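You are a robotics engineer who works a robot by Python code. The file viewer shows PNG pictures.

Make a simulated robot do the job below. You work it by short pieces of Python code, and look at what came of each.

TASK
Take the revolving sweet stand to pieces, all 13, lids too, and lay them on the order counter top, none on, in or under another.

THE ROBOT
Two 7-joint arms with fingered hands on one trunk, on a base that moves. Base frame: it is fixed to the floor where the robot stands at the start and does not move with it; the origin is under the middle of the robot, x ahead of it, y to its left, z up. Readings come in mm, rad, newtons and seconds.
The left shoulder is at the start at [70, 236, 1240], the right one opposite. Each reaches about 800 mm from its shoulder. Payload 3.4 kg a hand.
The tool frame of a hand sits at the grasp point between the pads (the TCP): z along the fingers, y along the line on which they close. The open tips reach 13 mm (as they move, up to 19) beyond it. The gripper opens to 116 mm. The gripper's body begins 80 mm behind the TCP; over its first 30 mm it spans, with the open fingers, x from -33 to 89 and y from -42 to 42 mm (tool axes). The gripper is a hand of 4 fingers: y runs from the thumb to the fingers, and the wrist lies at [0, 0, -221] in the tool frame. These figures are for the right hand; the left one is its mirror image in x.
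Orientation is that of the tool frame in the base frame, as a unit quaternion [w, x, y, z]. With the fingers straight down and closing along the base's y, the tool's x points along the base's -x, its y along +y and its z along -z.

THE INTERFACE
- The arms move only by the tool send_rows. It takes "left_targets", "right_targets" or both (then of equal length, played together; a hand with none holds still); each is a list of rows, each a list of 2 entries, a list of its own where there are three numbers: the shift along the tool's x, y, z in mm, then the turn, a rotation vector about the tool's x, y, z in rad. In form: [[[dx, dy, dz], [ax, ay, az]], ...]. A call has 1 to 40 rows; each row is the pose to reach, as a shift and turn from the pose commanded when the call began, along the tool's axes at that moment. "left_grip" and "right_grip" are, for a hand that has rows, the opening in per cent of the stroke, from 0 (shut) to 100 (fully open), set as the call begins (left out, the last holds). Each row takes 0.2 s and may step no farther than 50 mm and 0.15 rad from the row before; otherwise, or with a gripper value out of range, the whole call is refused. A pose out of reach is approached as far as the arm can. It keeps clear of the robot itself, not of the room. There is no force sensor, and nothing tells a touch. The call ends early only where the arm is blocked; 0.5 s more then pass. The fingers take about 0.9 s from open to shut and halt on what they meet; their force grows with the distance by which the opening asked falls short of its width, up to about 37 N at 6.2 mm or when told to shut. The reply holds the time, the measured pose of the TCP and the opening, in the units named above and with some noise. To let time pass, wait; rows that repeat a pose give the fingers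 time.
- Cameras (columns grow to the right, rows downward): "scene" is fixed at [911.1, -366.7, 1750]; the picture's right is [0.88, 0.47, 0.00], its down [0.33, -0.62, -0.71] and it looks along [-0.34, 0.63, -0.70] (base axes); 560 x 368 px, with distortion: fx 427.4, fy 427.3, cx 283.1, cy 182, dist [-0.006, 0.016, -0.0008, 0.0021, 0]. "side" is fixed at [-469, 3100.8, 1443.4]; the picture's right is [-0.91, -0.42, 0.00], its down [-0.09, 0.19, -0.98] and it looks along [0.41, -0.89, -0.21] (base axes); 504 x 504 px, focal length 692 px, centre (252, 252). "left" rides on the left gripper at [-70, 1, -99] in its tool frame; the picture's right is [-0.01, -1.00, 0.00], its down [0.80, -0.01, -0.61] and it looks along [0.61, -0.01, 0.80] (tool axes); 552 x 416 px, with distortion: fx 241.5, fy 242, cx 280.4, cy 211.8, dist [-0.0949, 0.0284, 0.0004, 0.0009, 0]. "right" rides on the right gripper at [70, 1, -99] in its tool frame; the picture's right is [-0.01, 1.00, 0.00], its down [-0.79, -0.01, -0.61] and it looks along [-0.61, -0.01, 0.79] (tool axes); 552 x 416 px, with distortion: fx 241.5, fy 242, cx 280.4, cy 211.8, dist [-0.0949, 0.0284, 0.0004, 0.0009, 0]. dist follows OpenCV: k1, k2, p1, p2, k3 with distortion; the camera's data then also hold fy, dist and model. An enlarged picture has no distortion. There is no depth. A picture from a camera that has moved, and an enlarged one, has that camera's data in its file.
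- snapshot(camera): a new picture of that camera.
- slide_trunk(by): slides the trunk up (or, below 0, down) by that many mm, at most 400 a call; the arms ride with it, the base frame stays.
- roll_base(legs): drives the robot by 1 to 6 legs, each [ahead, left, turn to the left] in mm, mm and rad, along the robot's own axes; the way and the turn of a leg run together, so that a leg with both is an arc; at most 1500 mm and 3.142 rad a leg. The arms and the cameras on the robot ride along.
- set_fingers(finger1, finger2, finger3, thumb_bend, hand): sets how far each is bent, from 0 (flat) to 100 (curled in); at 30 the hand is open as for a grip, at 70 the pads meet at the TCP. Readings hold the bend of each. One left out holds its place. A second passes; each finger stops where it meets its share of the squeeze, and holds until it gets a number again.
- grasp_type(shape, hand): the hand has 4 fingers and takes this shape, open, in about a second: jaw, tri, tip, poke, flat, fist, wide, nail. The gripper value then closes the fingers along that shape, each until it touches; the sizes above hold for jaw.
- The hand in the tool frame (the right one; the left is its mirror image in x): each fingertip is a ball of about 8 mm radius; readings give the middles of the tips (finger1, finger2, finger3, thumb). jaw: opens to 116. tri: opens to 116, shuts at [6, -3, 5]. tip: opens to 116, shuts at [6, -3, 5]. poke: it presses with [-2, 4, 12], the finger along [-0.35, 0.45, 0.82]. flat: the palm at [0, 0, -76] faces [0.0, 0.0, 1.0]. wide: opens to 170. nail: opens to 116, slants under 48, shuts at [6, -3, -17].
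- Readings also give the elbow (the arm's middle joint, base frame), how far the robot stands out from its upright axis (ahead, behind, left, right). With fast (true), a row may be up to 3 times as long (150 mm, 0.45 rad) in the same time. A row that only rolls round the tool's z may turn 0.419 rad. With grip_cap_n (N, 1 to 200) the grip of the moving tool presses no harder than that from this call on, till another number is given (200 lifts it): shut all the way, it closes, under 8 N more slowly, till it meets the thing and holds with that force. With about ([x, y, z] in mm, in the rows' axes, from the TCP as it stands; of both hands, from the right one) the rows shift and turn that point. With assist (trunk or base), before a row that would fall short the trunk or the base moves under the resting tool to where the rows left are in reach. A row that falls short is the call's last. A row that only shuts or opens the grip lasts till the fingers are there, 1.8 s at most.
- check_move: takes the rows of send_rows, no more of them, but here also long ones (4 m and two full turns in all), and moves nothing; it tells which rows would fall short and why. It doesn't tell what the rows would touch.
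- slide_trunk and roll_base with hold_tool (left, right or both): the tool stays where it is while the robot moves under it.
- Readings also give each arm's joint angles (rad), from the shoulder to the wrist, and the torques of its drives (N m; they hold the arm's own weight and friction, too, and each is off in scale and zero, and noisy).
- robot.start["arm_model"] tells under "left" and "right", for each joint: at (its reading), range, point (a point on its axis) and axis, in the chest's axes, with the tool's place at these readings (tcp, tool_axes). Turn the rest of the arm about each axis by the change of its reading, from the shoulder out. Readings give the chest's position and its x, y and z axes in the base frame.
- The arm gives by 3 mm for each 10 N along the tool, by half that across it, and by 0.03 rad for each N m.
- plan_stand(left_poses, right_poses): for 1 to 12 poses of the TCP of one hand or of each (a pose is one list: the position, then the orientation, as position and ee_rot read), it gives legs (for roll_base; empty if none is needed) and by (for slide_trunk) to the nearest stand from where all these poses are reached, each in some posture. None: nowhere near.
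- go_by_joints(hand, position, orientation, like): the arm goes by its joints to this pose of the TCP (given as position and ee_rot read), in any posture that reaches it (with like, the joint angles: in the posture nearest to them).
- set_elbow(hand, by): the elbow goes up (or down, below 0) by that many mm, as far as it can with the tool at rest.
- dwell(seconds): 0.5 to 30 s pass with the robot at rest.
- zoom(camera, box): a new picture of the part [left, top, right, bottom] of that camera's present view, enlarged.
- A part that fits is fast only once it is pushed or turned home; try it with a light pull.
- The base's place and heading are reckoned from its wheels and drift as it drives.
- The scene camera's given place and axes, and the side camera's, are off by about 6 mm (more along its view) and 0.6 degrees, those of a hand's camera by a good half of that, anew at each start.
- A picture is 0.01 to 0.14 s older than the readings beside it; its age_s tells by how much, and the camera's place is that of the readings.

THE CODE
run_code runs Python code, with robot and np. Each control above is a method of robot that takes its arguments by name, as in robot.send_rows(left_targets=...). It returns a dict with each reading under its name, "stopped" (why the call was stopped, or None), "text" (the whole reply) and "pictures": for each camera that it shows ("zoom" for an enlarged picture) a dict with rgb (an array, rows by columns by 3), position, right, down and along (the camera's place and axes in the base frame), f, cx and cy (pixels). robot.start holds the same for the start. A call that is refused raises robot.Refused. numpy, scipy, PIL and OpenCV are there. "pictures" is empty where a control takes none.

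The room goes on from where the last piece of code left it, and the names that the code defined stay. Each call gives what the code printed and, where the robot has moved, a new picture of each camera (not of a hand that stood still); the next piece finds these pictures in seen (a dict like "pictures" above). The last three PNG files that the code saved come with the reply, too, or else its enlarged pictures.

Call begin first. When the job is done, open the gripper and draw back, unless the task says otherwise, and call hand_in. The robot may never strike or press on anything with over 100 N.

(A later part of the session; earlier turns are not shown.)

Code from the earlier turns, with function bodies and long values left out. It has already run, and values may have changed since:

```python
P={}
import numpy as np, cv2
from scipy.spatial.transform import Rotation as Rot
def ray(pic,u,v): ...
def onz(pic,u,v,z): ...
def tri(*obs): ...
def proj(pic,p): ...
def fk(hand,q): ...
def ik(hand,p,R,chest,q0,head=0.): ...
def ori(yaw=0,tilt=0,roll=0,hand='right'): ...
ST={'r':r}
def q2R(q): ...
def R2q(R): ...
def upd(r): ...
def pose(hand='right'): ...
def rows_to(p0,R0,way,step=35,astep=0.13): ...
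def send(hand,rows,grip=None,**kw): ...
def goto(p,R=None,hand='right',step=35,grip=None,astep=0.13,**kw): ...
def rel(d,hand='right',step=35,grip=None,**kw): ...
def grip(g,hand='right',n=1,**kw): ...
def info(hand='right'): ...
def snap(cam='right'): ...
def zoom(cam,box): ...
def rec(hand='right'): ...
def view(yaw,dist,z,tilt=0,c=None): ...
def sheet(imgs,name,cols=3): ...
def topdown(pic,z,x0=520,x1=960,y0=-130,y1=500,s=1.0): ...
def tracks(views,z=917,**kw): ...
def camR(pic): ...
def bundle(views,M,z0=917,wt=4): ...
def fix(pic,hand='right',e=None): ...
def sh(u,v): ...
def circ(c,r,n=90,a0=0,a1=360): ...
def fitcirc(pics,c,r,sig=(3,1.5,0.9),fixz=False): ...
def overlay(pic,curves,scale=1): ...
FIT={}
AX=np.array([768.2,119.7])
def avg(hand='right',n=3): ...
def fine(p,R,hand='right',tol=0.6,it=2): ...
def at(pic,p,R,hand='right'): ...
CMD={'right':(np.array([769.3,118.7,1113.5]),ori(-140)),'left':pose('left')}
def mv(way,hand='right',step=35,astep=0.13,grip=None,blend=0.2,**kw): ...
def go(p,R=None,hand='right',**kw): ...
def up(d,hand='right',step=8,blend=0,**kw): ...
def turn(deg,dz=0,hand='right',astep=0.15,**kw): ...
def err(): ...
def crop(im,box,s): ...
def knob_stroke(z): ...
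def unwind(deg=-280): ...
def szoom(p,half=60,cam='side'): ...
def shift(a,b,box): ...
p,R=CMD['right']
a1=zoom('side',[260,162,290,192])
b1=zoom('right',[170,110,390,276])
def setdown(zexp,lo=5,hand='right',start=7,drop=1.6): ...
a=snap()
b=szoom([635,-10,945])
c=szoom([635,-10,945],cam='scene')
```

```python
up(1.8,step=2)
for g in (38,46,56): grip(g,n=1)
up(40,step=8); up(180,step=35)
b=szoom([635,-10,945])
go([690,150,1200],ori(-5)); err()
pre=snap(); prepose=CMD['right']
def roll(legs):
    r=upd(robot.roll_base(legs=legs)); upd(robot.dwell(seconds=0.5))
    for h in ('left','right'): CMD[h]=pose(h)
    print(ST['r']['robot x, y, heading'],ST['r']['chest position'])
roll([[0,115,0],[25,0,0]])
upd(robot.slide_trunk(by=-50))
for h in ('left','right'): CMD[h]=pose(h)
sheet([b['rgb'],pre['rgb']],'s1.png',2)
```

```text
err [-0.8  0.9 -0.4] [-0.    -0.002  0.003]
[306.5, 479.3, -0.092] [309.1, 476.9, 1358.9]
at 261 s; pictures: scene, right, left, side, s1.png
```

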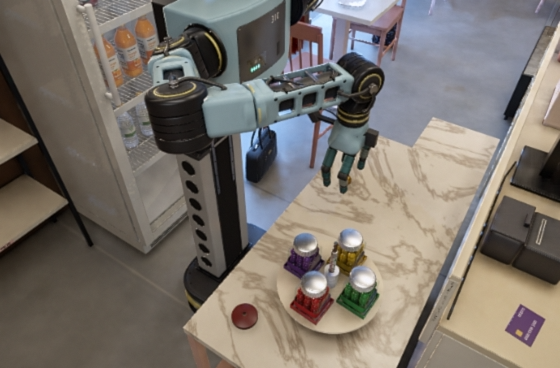

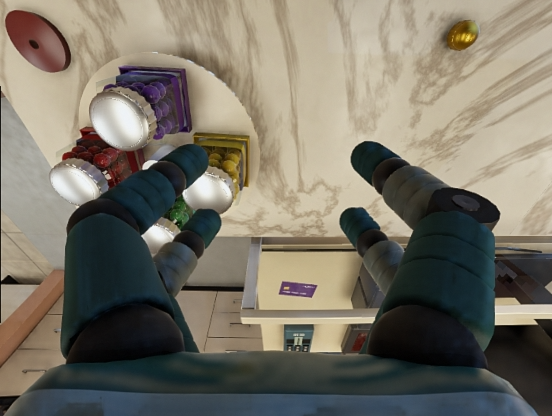

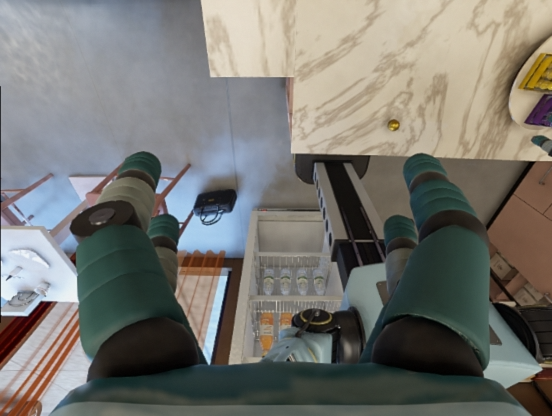

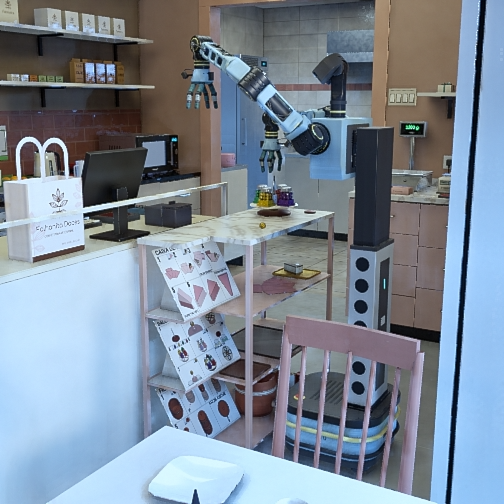

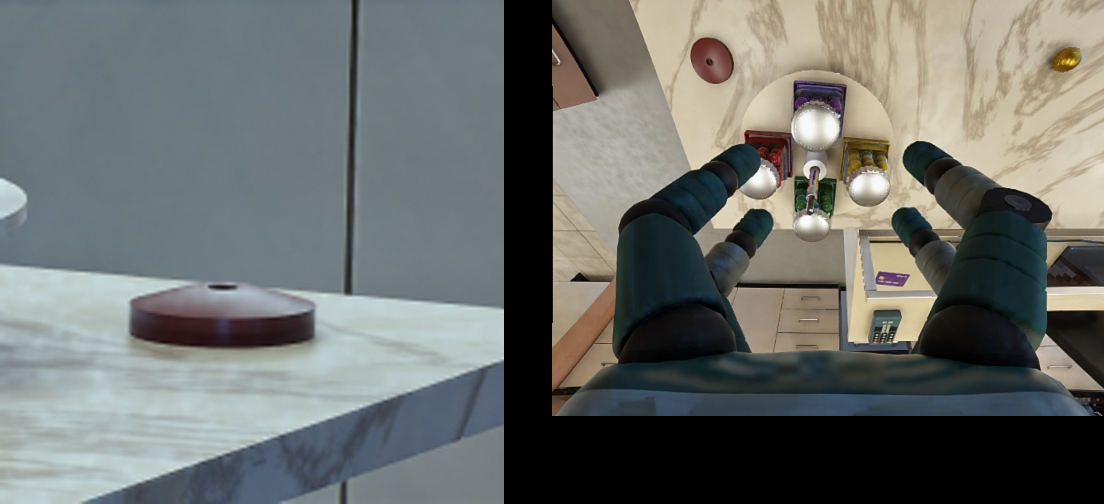

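```python
def look(yaw,c,dist,z,tilt=0,box=[140,40,420,251],g=None):
    d=np.array([np.cos(np.radians(yaw)),np.sin(np.radians(yaw)),0])
    go(np.array([c[0],c[1],z])-d*dist,ori(yaw,tilt),grip=g); upd(robot.dwell(seconds=0.5))
    pic=zoom('right',box); pm,Rm=pose(); pc,Rc=CMD['right']
    q=fix(pic); q2=at(pic,(pm+pc)/2,Rot.from_matrix(np.array([Rm,Rc])).mean().as_matrix())
    q['position']=(q['position']+2*q2['position'])/3
    Rr=Rot.from_matrix(np.array([camR(q),camR(q2),camR(q2)])).mean().as_matrix(); q.update(right=Rr[:,0],down=Rr[:,1],along=Rr[:,2])
    return q
up(30,step=30)
W=[look(-5,AX,40,1180,g=100),look(70,AX,30,1180),look(-80,AX,30,1180),look(-150,AX,20,1180)]
LID={}
for k in ('purple','red','yellow','green'):
    x=fitcirc(W,FIT[k][:3],24.5,sig=(5,3,1.5,0.9)); LID[k]=x; print(k,x,x-FIT[k])
x=fitcirc(W,FIT['tray'][:3],112.5,sig=(5,3,1.5,0.9)); print('tray',x)
AX2=np.mean([LID[k][:2] for k in LID],0); print(AX2)
cv=[circ(v[:3],v[3],40) for v in LID.values()]+[circ(x[:3],x[3],120)]
sheet([overlay(w,cv) for w in W],'s1.png',2)
# heights from the side camera
sd=P['sd1']
def zside(pic,u,v,xy):
    o,d=ray(pic,u,v); t=((np.array(xy)-o[:2])@d[:2])/(d[:2]@d[:2]); return (o+d*t)[2]
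z0=zside(sd,167,114,AX)-(921.6+160)
for n,u,v,xy in [('ylid top',73,204,FIT['yellow'][:2]),('ylid bot',73,241,FIT['yellow'][:2]),('plid top',464,200,FIT['purple'][:2]),('plid bot',464,237,FIT['purple'][:2]),('hub top',279,289,AX),('jar shoulder',491,256,FIT['purple'][:2])]: print(n,zside(sd,u,v,xy)-z0)
for n,u,v in [('tray top',29,246),('tray bot',29,256),('base top rim',93,321),('base bot',93,337)]: print(n,zside(P['sd2'],u,v,AX)-z0)
```

```text
purple [ 701.041  130.556 1056.256   24.429] [-0.777 -1.11  -1.21  -0.127]
red [ 755.723   51.93  1057.192   24.638] [-0.249 -1.414 -0.426  0.151]
yellow [ 780.213  184.727 1058.559   24.337] [-0.049 -1.262  0.953  0.014]
green [ 834.161  106.384 1057.615   24.594] [-0.406 -1.285  0.162 -0.007]
tray [768.266 118.395 973.267 112.537]
[767.785 118.399]
ylid top 1055.0049248191908
ylid bot 1041.4570985394091
plid top 1054.574472009758
plid bot 1040.9643853496136
hub top 1016.602517288462
jar shoulder 1034.049707868087
tray top 972.1533275131715
tray bot 967.077757521905
base top rim 933.8494147780104
base bot 925.6838296371851
at 275 s; pictures: scene, right, side, s1.png
```

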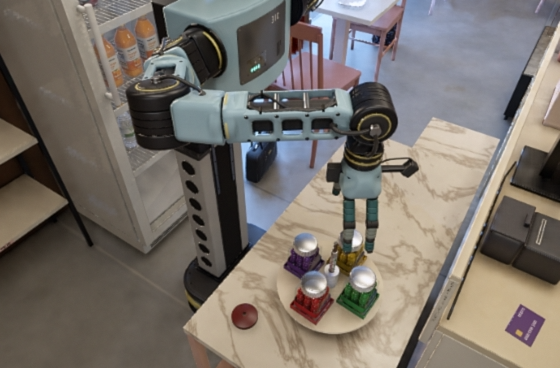

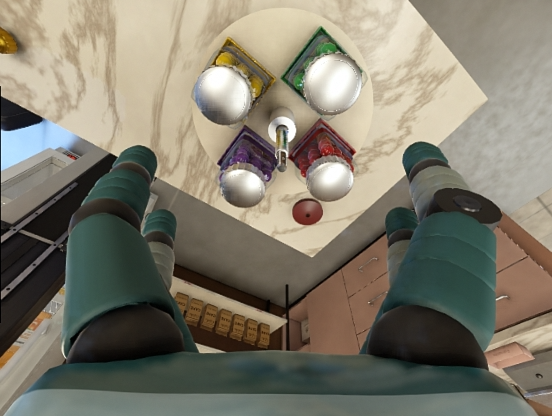

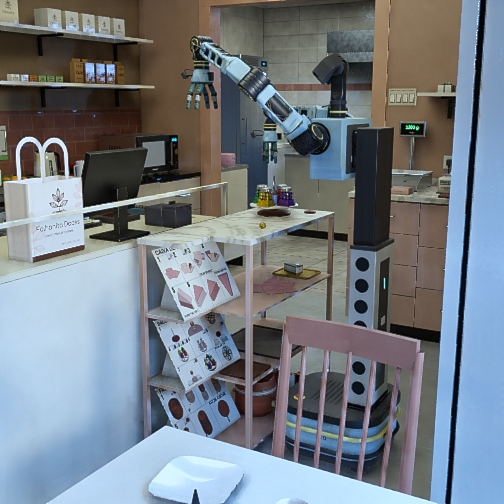

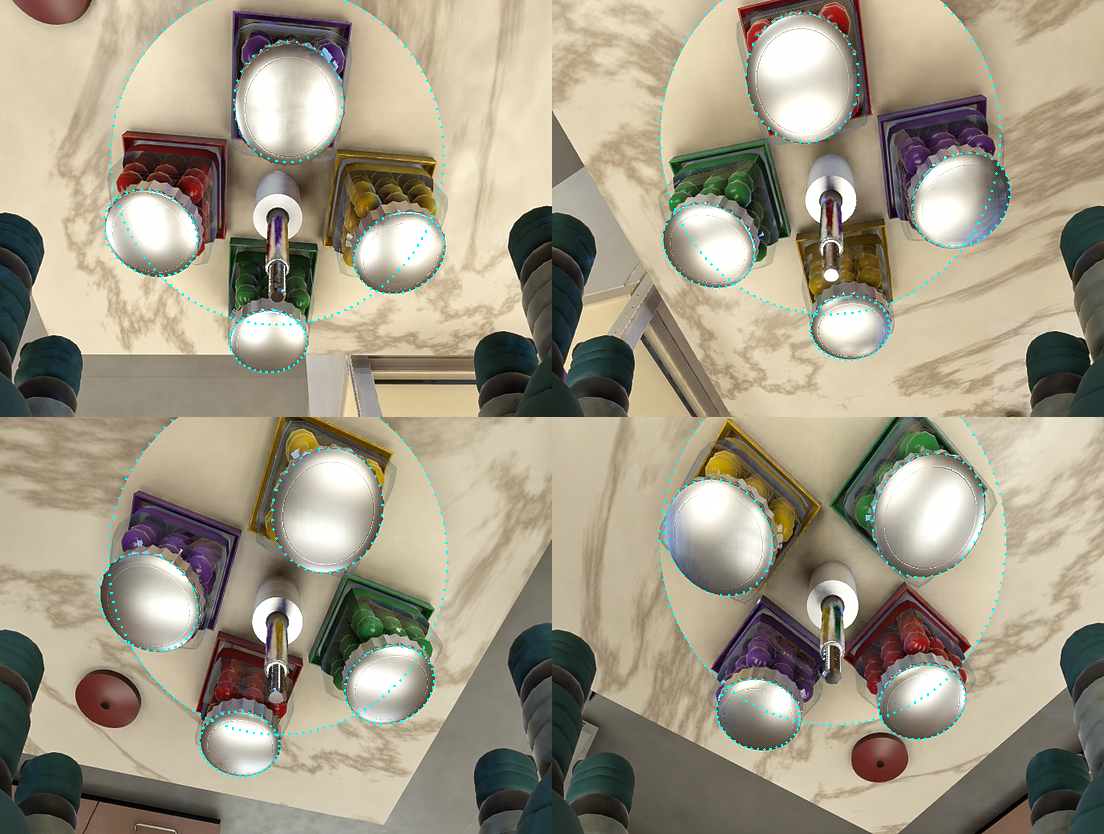

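```python
AX=AX2.copy()
def lidyaw(k):
    d=AX-LID[k][:2]; return np.degrees(np.arctan2(d[1],d[0]))
k='purple'; y0=lidyaw(k); c=LID[k][:2]; print(y0)
go([*c,1150],ori(y0-47),grip=50); err()
go([*c,1085],step=20); err()
go([*c,1053],step=8); err()
SL=[255,174,295,214]
a=zoom('side',SL); b=zoom('right',[170,110,390,276])
grip(36,n=1); grip(0,n=4,grip_cap_n=25); info()
a1=zoom('side',SL); b1=zoom('right',[170,110,390,276])
up(4,step=1.5); err(); info()
a2=zoom('side',SL); b2=zoom('right',[170,110,390,276])
sheet([a['rgb'],a1['rgb'],a2['rgb'],b['rgb'],b1['rgb'],b2['rgb']],'s1.png',3)
```

```text
-10.322886919970113
   err [ 0.859  0.644 -0.3  ] [-0.002 -0.004  0.003]
   err [ 0.259 -1.256 -0.5  ] [-0.003 -0.002  0.001]
   err [ 0.559  0.844 -1.5  ] [-0.003 -0.002  0.001]
right t 284.1 p [ 702.5  131.3 1053.2] z [ 0.003 -0.004 -1.   ] x [-0.541  0.841 -0.004] open 33.2 
   q [ 1.806  1.243 -1.943  1.993  1.574 -1.403  0.072] tau [ 9.67 -2.6   6.41  0.26  0.1   0.04 -0.06] elb [438.4, -26.8, 1325.6] 
   bend [59.0, 59.0, 60.0, 59.0] tips [[18.9, 23.9, 4.1], [-19.1, 23.8, 3.9], [-19.3, -21.8, 4.2], [18.7, -23.1, 3.6]]
   err [ 0.447  0.175 -0.6  ] [-0.003 -0.002  0.001]
right t 285.2 p [ 701.6  130.9 1056.1] z [ 0.003 -0.004 -1.   ] x [-0.541  0.841 -0.004] open 33.2 
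   q [ 1.812  1.246 -1.937  1.995  1.58  -1.414  0.07 ] tau [ 9.54 -2.24  6.24  0.18 -0.05  0.1  -0.11] elb [439.3, -24.4, 1326.6] 
   bend [60.0, 59.0, 60.0, 59.0] tips [[19.3, 23.0, 4.5], [-19.1, 23.8, 3.9], [-19.3, -21.8, 4.2], [18.7, -23.1, 3.6]]
at 285 s; pictures: scene, right, side, s1.png
```

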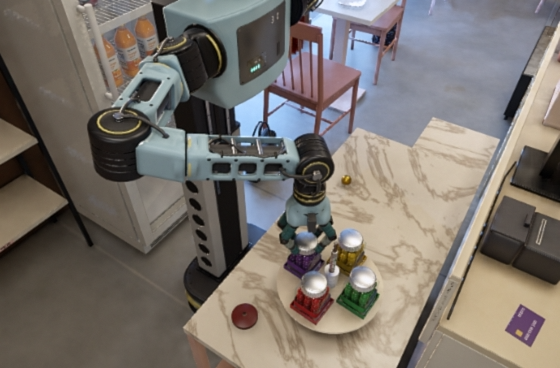

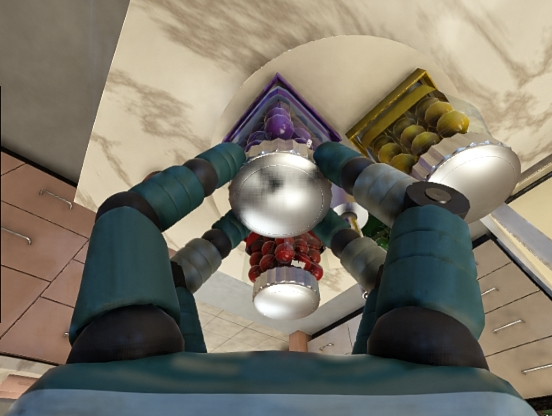

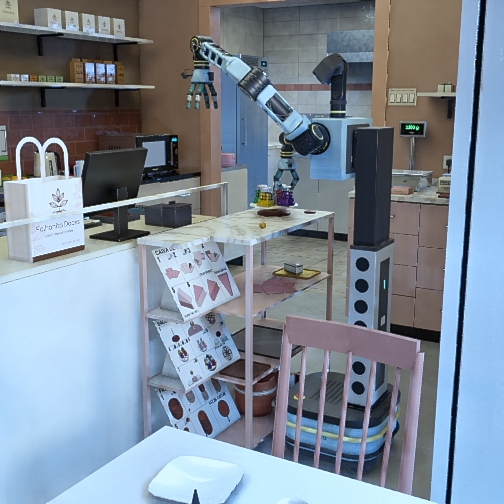

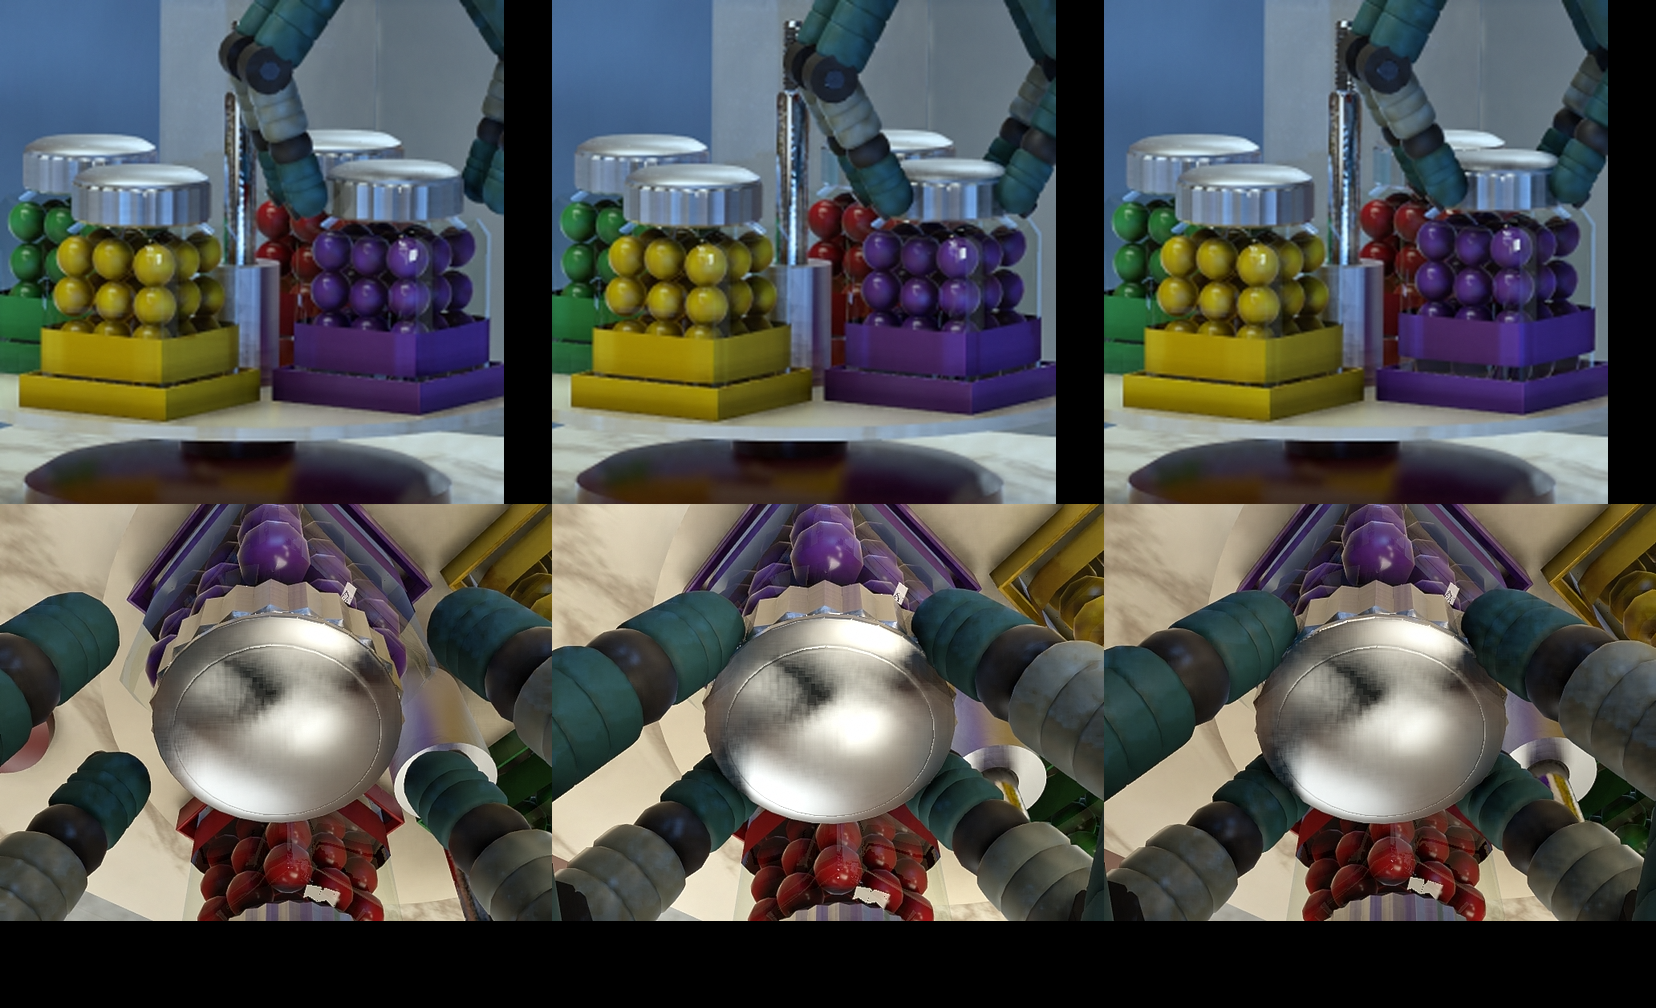

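```python
up(-4.5,step=1.5); err()
turn(30,astep=0.06); err(); info()
a=zoom('side',SL); b=zoom('right',[170,70,390,276])
turn(64,dz=0.5,astep=0.1); err(); info()
a1=zoom('side',SL); b1=zoom('right',[170,70,390,276])
sheet([a['rgb'],a1['rgb'],b['rgb'],b1['rgb']],'s1.png',2)
```

```text
err [ 0.347  0.975 -0.2  ] [-0.001 -0.003  0.001]
   err [ 1.347 -0.425  2.   ] [-0.003 -0.002 -0.   ]
right t 288.7 p [ 702.5  130.3 1054.2] z [ 0.003 -0.003 -1.   ] x [-0.889  0.459 -0.004] open 32.9 
   q [ 1.827  1.243 -1.962  1.991  1.581 -1.401 -0.454] tau [ 7.57 -3.51  5.29  1.22  0.48  0.48 -0.2 ] elb [440.9, -25.0, 1327.7] 
   bend [60.0, 60.0, 60.0, 59.0] tips [[19.3, 23.0, 4.5], [-19.7, 22.7, 3.7], [-19.3, -21.8, 4.2], [18.7, -23.1, 3.6]]
   err [1.047 0.175 0.3  ] [ 0.     0.003 -0.002]
right t 291.6 p [ 702.2  130.9 1053. ] z [-0.003  0.001 -1.   ] x [-0.803 -0.596  0.001] open 32.7 
   q [ 1.805  1.244 -1.939  1.99   1.58  -1.405 -1.573] tau [ 8.45 -1.93  5.46  1.17  0.26 -0.12 -0.19] elb [441.9, -25.0, 1325.2] 
   bend [60.0, 60.0, 60.0, 59.0] tips [[19.3, 23.0, 4.5], [-19.7, 22.7, 3.7], [-19.3, -21.8, 4.2], [18.7, -23.1, 3.6]]
at 292 s; pictures: scene, right, side, s1.png
```

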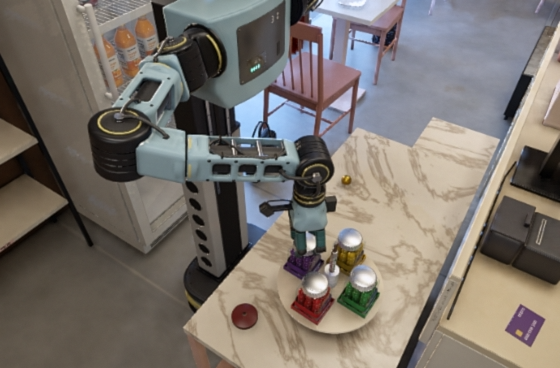

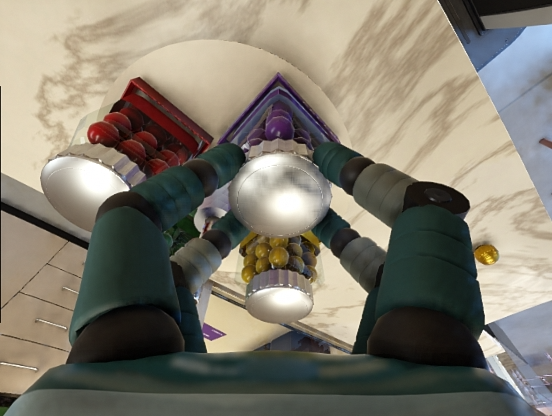

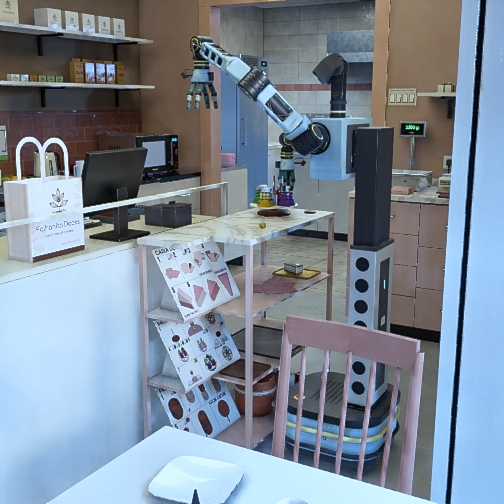

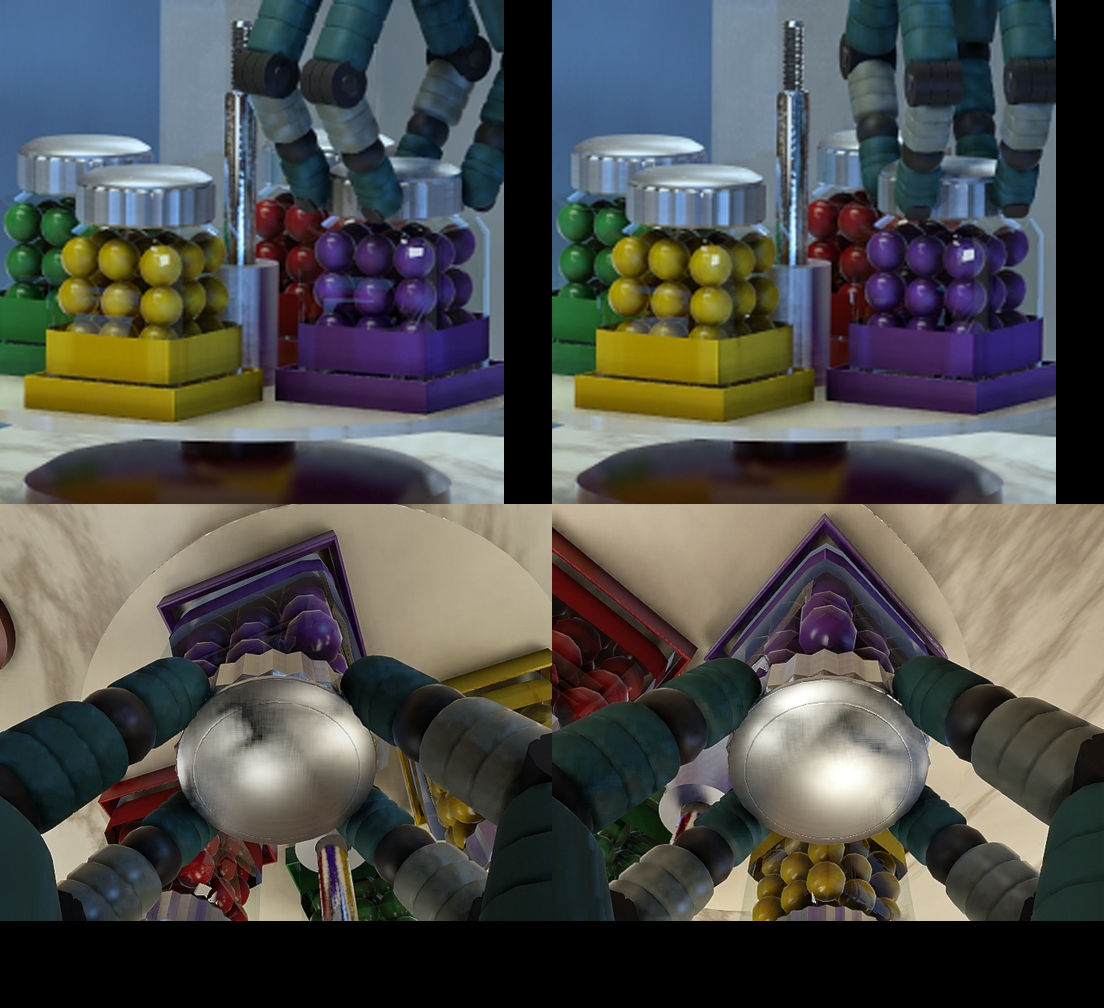

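```python
def pulltest(box,h=4.5):
    a=zoom('side',SL); up(h,step=1.5); b=zoom('side',SL); s=shift(a,b,box)
    return s,a,b
def lid_strokes(k,n,box,first_pull=True,z0=1053,rise=0.6,st=0):
    y0=lidyaw(k); c=LID[k][:2]
    for i in range(n):
        if not(i==0 and first_pull):
            grip(46,n=2)
            go([*c,z0+rise*(st+i)],ori(y0-47),astep=0.14,blend=0.15)
            grip(36,n=1); r=grip(0,n=3,grip_cap_n=25)
            turn(94,dz=rise,astep=0.12)
        s,a,b=pulltest(box)
        print(i,'open',ST['r']['right_opening'],'jar shift',s,'err',ST['err'][0],'tau7',ST['r']['right_joint torques'][6])
        if s[1]>-3: break
        up(-4.5,step=1.5)
    sheet([a['rgb'],b['rgb'],zoom('right',[170,70,390,276])['rgb']],'s1.png',3)
lid_strokes('purple',4,(320,240,480,345))
```

```text
0 open 32.7 jar shift (1, -9, 0.96) err [ 0.947  0.575 -0.8  ] tau7 -0.12
1 open 32.1 jar shift (0, -11, 0.98) err [ 0.2   -0.097 -0.445] tau7 -0.13
2 open 31.3 jar shift (0, -10, 0.97) err [ 1.1   -1.522 -0.03 ] tau7 -0.15
3 open 29.5 jar shift (0, -8, 0.97) err [-0.07   0.928 -0.045] tau7 -0.19
at 330 s; pictures: scene, right, side, s1.png
```

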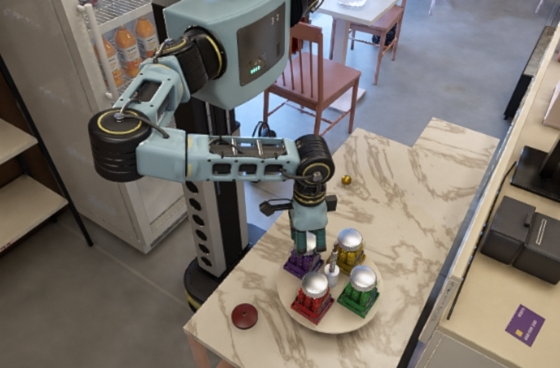

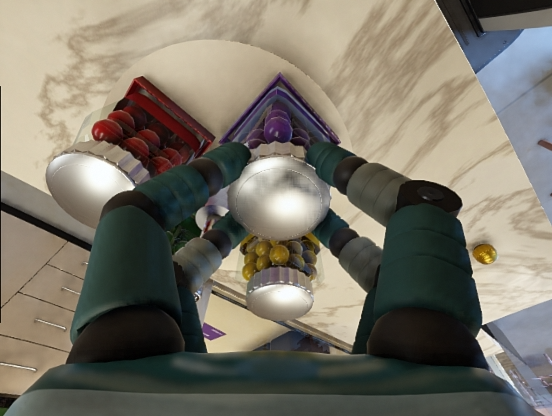

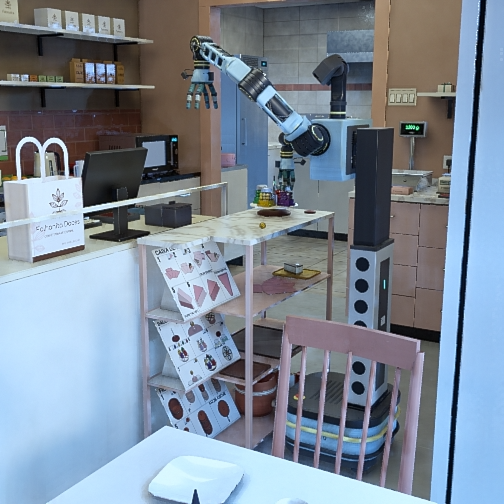

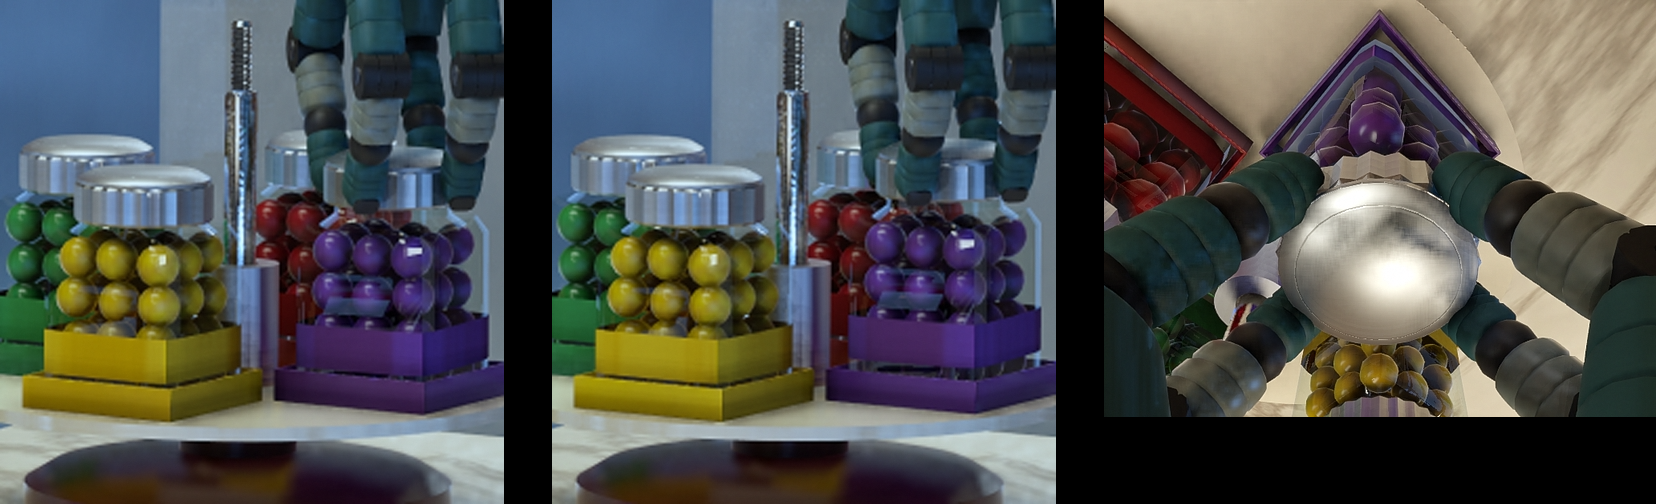

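```python
lid_strokes('purple',3,(320,240,480,345),first_pull=False,rise=1.05,st=4)
```

```text
0 open 30.4 jar shift (0, -9, 0.92) err [-0.92  -0.252 -0.445] tau7 -0.18
1 open 30.5 jar shift (0, 0, 1.0) err [ 0.215 -0.162 -0.902] tau7 -0.11
at 354 s; pictures: scene, right, side, s1.png
```

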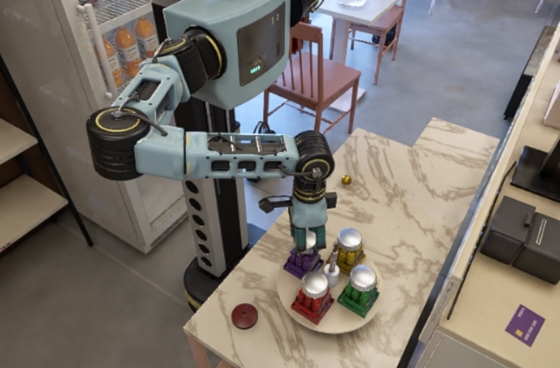

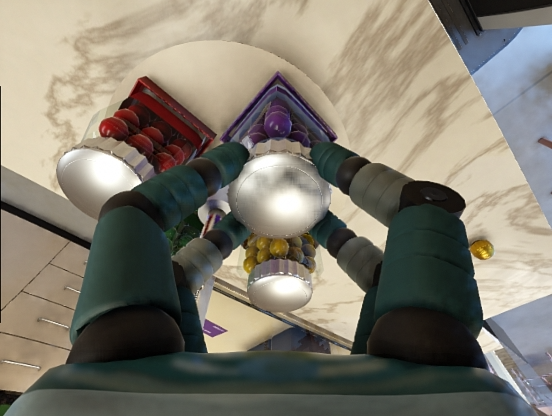

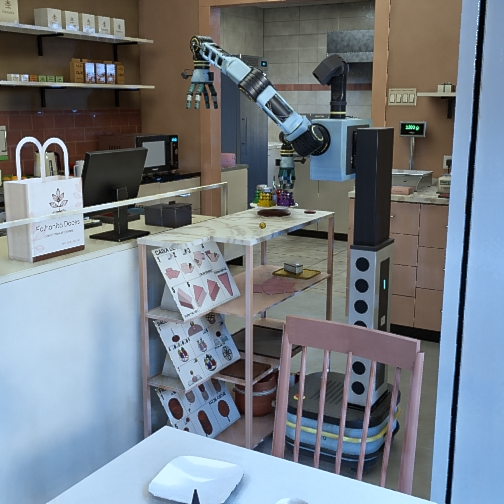

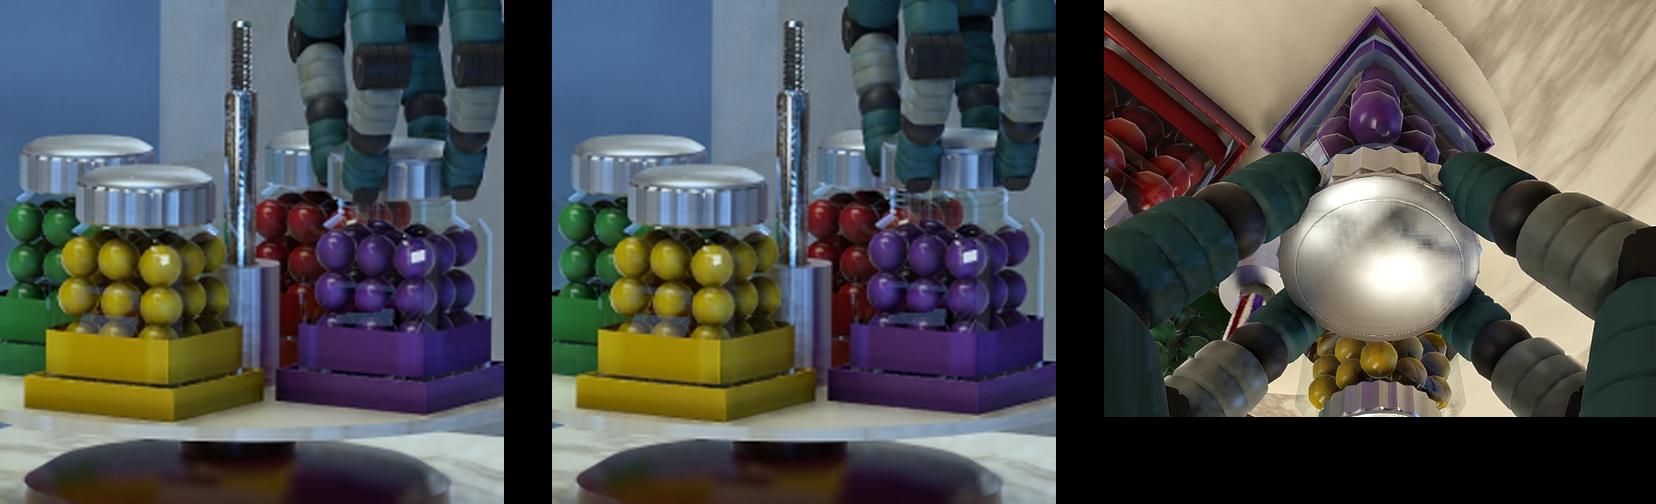

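```python
def place_lid(xy,yaw=-95,zexp=933.5):
    p,R=CMD['right']
    go([xy[0],xy[1],1140],ori(yaw),step=25,astep=0.13); err()
    go([xy[0],xy[1],965],step=25); err()
    ok=setdown(zexp)
    a=szoom([*xy,945])
    if not ok: print('no touch'); sheet([a['rgb']],'s1.png',1); return
    up(1.8,step=2)
    for g in (32,39,46): grip(g,n=1)
    up(30,step=8); up(180,step=35)
    b=szoom([*xy,945])
    return a,b
up(12,step=2); a=zoom('side',SL); s=shift(a,zoom('side',SL),(320,240,480,345))
up(65,step=15); err(); a1=zoom('side',SL); print(shift(a,a1,(320,240,480,345)))
res=place_lid((632,305))
if res: sheet([a['rgb'],a1['rgb'],res[0]['rgb'],res[1]['rgb']],'s1.png',2)
```

```text
err [-0.385 -0.062 -0.902] [-0.     0.002 -0.006]
(0, 0, 0.99)
   err [ 0.3 -0.1  0.3] [0.001 0.001 0.001]
   err [0.1 1.1 0. ] [0.004 0.004 0.004]
  z 941.0 e -0.1 F 29.8 [9.51, -1.05, 4.28, 1.41]
  z 939.5 e -0.5 F 28.9 [9.35, -0.97, 4.35, 1.24]
  z 938.0 e -0.7 F 28.7 [9.15, -1.16, 4.4, 1.51]
  z 936.5 e 0.9 F 28.9 [9.19, -0.45, 4.25, 1.07]
  z 935.0 e 0.6 F 29.8 [9.24, -0.28, 4.13, 1.19]
  z 933.5 e 0.0 F 29.9 [9.44, -0.99, 4.23, 1.55]
  z 932.0 e 1.0 F 29.7 [8.77, -0.6, 3.68, 1.8]
  z 930.5 e 2.3 F 24.4 [8.06, -1.1, 2.71, 1.16]
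  touch
at 380 s; pictures: scene, right, side, s1.png
```

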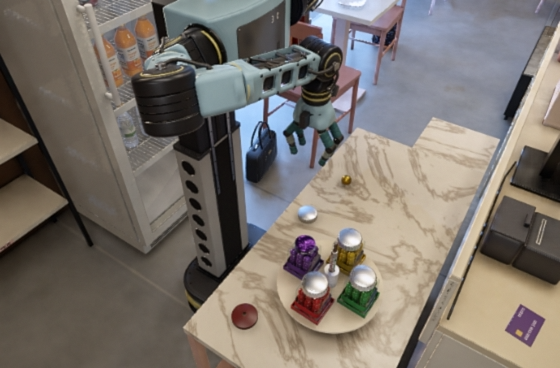

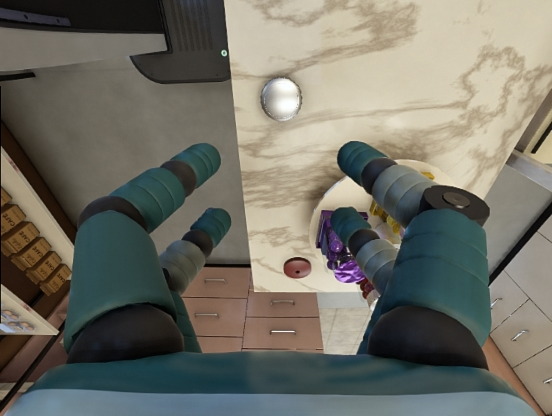

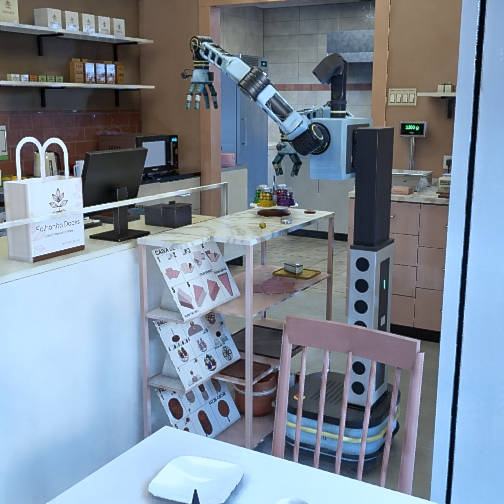

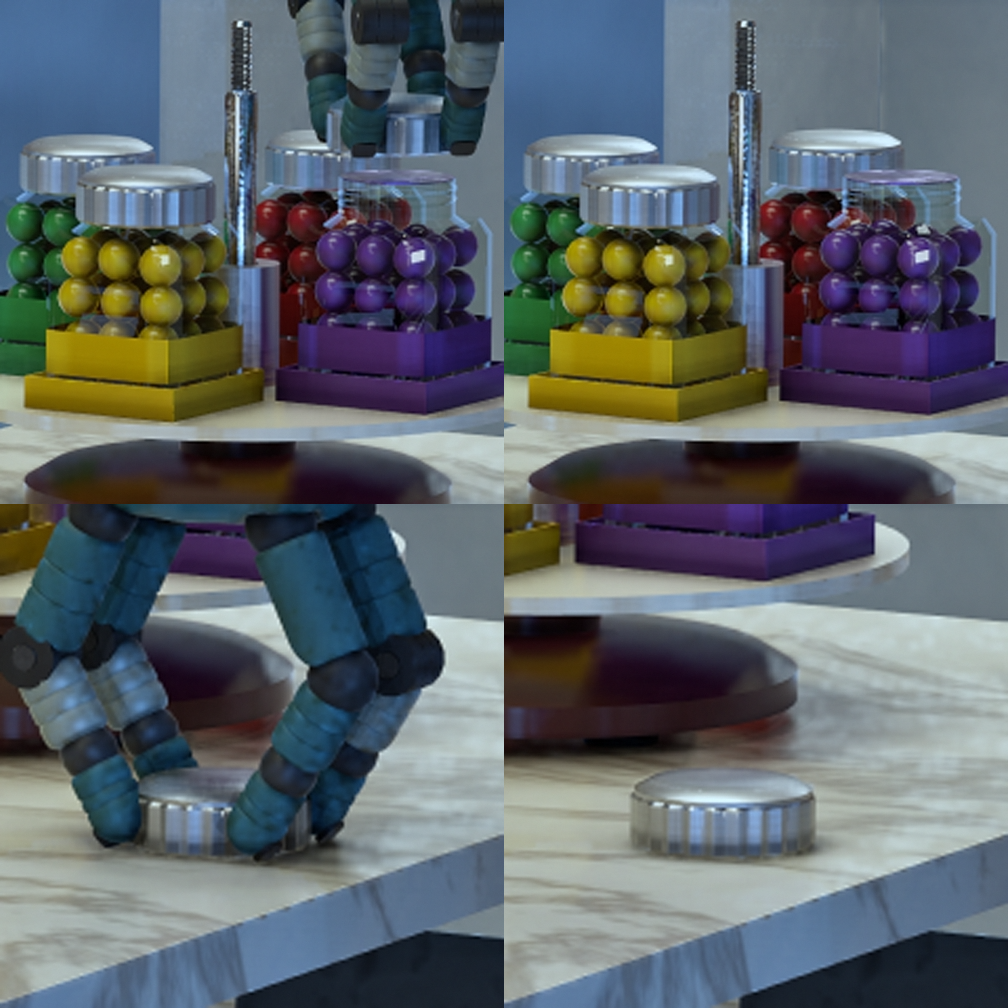

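```python
def relook(keys):
    W=[look(-95,AX,30,1180,g=100),look(-5,AX,30,1180)]
    for k in keys:
        x=fitcirc(W,[*LID[k][:2],1057.5],24.5,sig=(4,2,1),fixz=True); print(k,x,x-LID[k],'r',np.linalg.norm(x[:2]-AX)); LID[k]=x
    return W
def unscrew(k,flip,cam,cbox,box,n=6,z0=1053,rise=1.05,st=0,first=True):
    y0=lidyaw(k)+flip; c=LID[k][:2]
    if first:
        go([*c,1150],ori(y0-47),grip=50); go([*c,1085],step=20); go([*c,z0],step=8); err()
        ST['b0']=zoom('right',[170,70,390,276])
    for i in range(n):
        if i or not first:
            grip(46,n=2); r=go([*c,z0+rise*(st+i)],ori(y0-47),astep=0.14,blend=0.15)
            if r['stopped']: return
        grip(36,n=1); r=grip(0,n=3,grip_cap_n=25); o=r['right_opening']
        if not 27<o<38: print('odd opening',o); return
        r=turn(94,dz=rise,astep=0.08 if (i==0 and first) else 0.12)
        print(i,'open',o,r['right_opening'],'err',ST['err'][0],'tau7',r['right_joint torques'][6])
        if r['stopped']: return
    a=zoom(cam,cbox); up(4.5,step=1.5); b=zoom(cam,cbox); print('jar shift',shift(a,b,box))
    sheet([a['rgb'],b['rgb'],ST['b0']['rgb'],zoom('right',[170,70,390,276])['rgb']],'s1.png',2)
W=relook(['yellow','red','green'])
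unscrew('yellow',0,'side',SL,(60,250,220,360))
```

```text
yellow [ 780.205  185.396 1057.5     22.798] [-0.008  0.669 -1.059 -1.539] r 68.13853132360029
red [ 756.714   52.738 1057.5     24.327] [ 0.991  0.809  0.308 -0.311] r 66.5874251617344
green [ 835.174  109.195 1057.5     23.761] [ 1.012  2.812 -0.115 -0.833] r 68.01439672566765
   err [ 0.995 -0.596 -0.6  ] [-0.     0.002 -0.001]
0 open 30.6 29.9 err [-0.404 -1.577  0.37 ] tau7 -0.19
1 open 31.7 31.5 err [-0.034  0.518 -0.182] tau7 -0.15
2 open 29.3 29.3 err [-1.349  0.893 -0.55 ] tau7 -0.13
3 open 29.6 29.6 err [-0.419  0.303 -1.477] tau7 -0.17
4 open 30.2 30.2 err [-0.869 -0.102 -0.295] tau7 -0.17
5 open 29.7 30.0 err [-0.109  0.623 -0.922] tau7 -0.08
jar shift (0, 0, 0.99)
at 453 s; pictures: scene, right, side, s1.png
```

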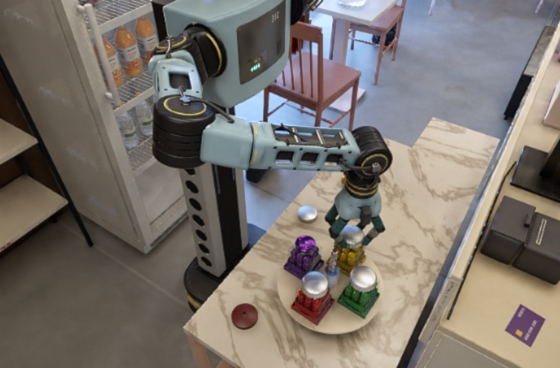

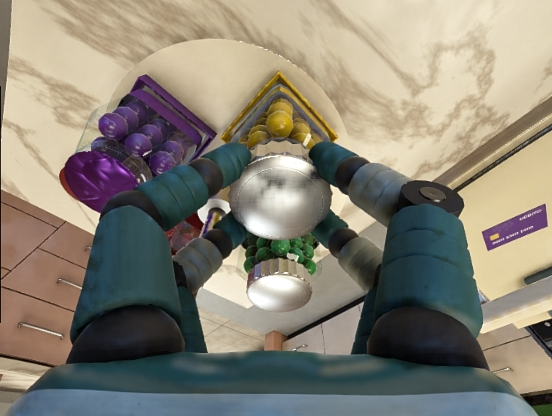

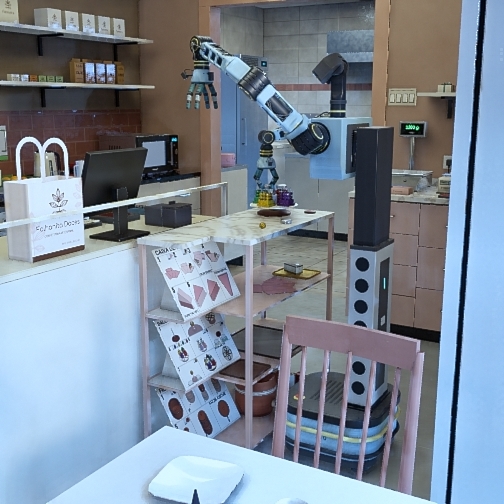

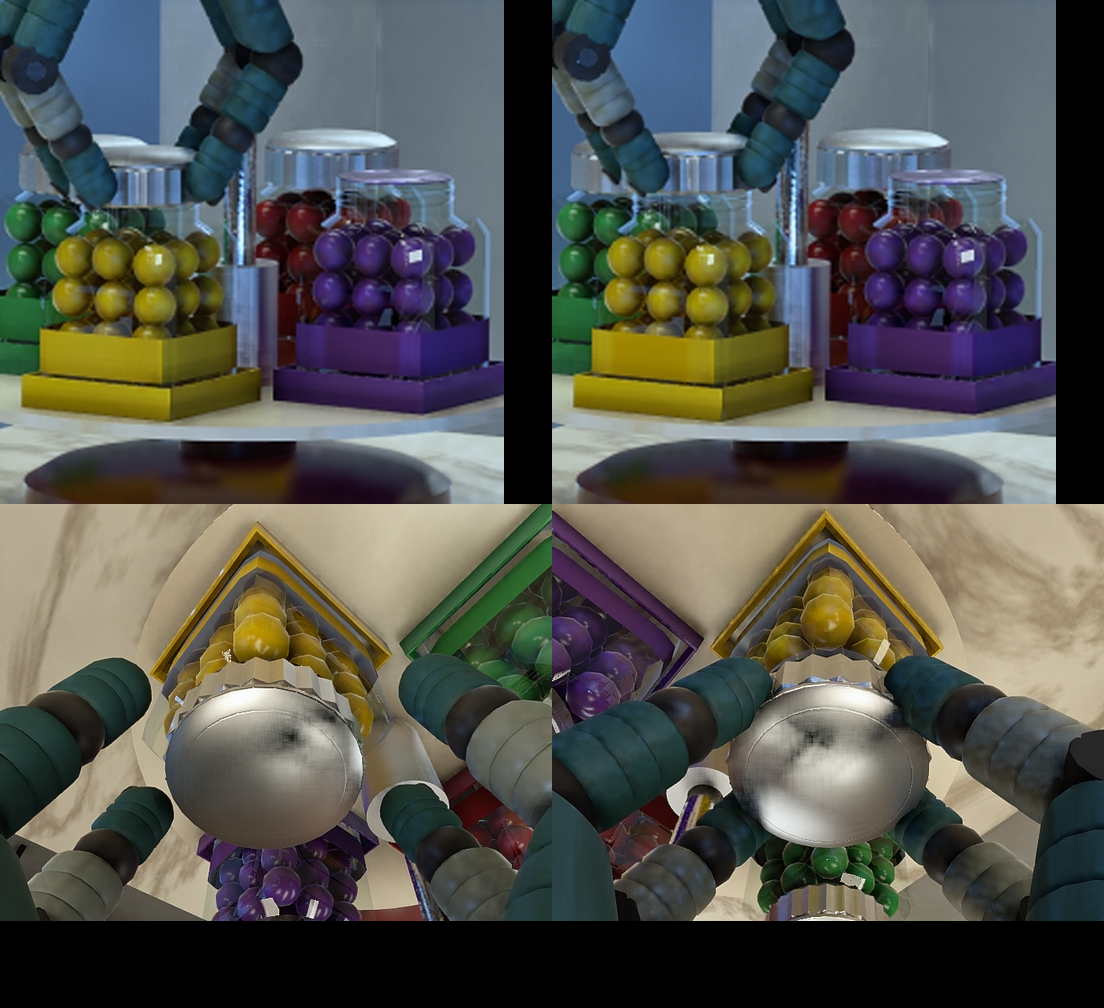

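```python
a=zoom('side',SL); up(12,step=2); print(shift(a,zoom('side',SL),(60,250,220,360)))
up(65,step=15); err(); a1=zoom('side',SL); print(shift(a,a1,(60,250,220,360)))
res=place_lid((786,299),zexp=932.5)
if res: sheet([a1['rgb'],res[0]['rgb'],res[1]['rgb']],'s1.png',3)
```

```text
(0, 0, 0.99)
   err [-0.809  0.123  0.977] [-0.001  0.001 -0.003]
(0, 0, 0.99)
   err [-1.1  1.3 -0.5] [-0.002 -0.004 -0.005]
   err [ 0.3 -1.4 -0.3] [-0.001 -0.004 -0.001]
  z 940.0 e -0.8 F 28.8 [12.51, -0.84, 5.12, -0.44]
  z 938.5 e -0.2 F 31.6 [12.79, -0.3, 4.99, -0.14]
  z 937.0 e -1.8 F 32.5 [13.04, -0.18, 4.88, -0.12]
  z 935.5 e -1.5 F 33.0 [13.22, -0.52, 5.01, 0.09]
  z 934.0 e -1.2 F 31.1 [12.62, -0.7, 5.01, 0.07]
  z 932.5 e 1.0 F 26.6 [11.34, -1.29, 3.96, 0.08]
  touch
at 474 s; pictures: scene, right, side, s1.png
```

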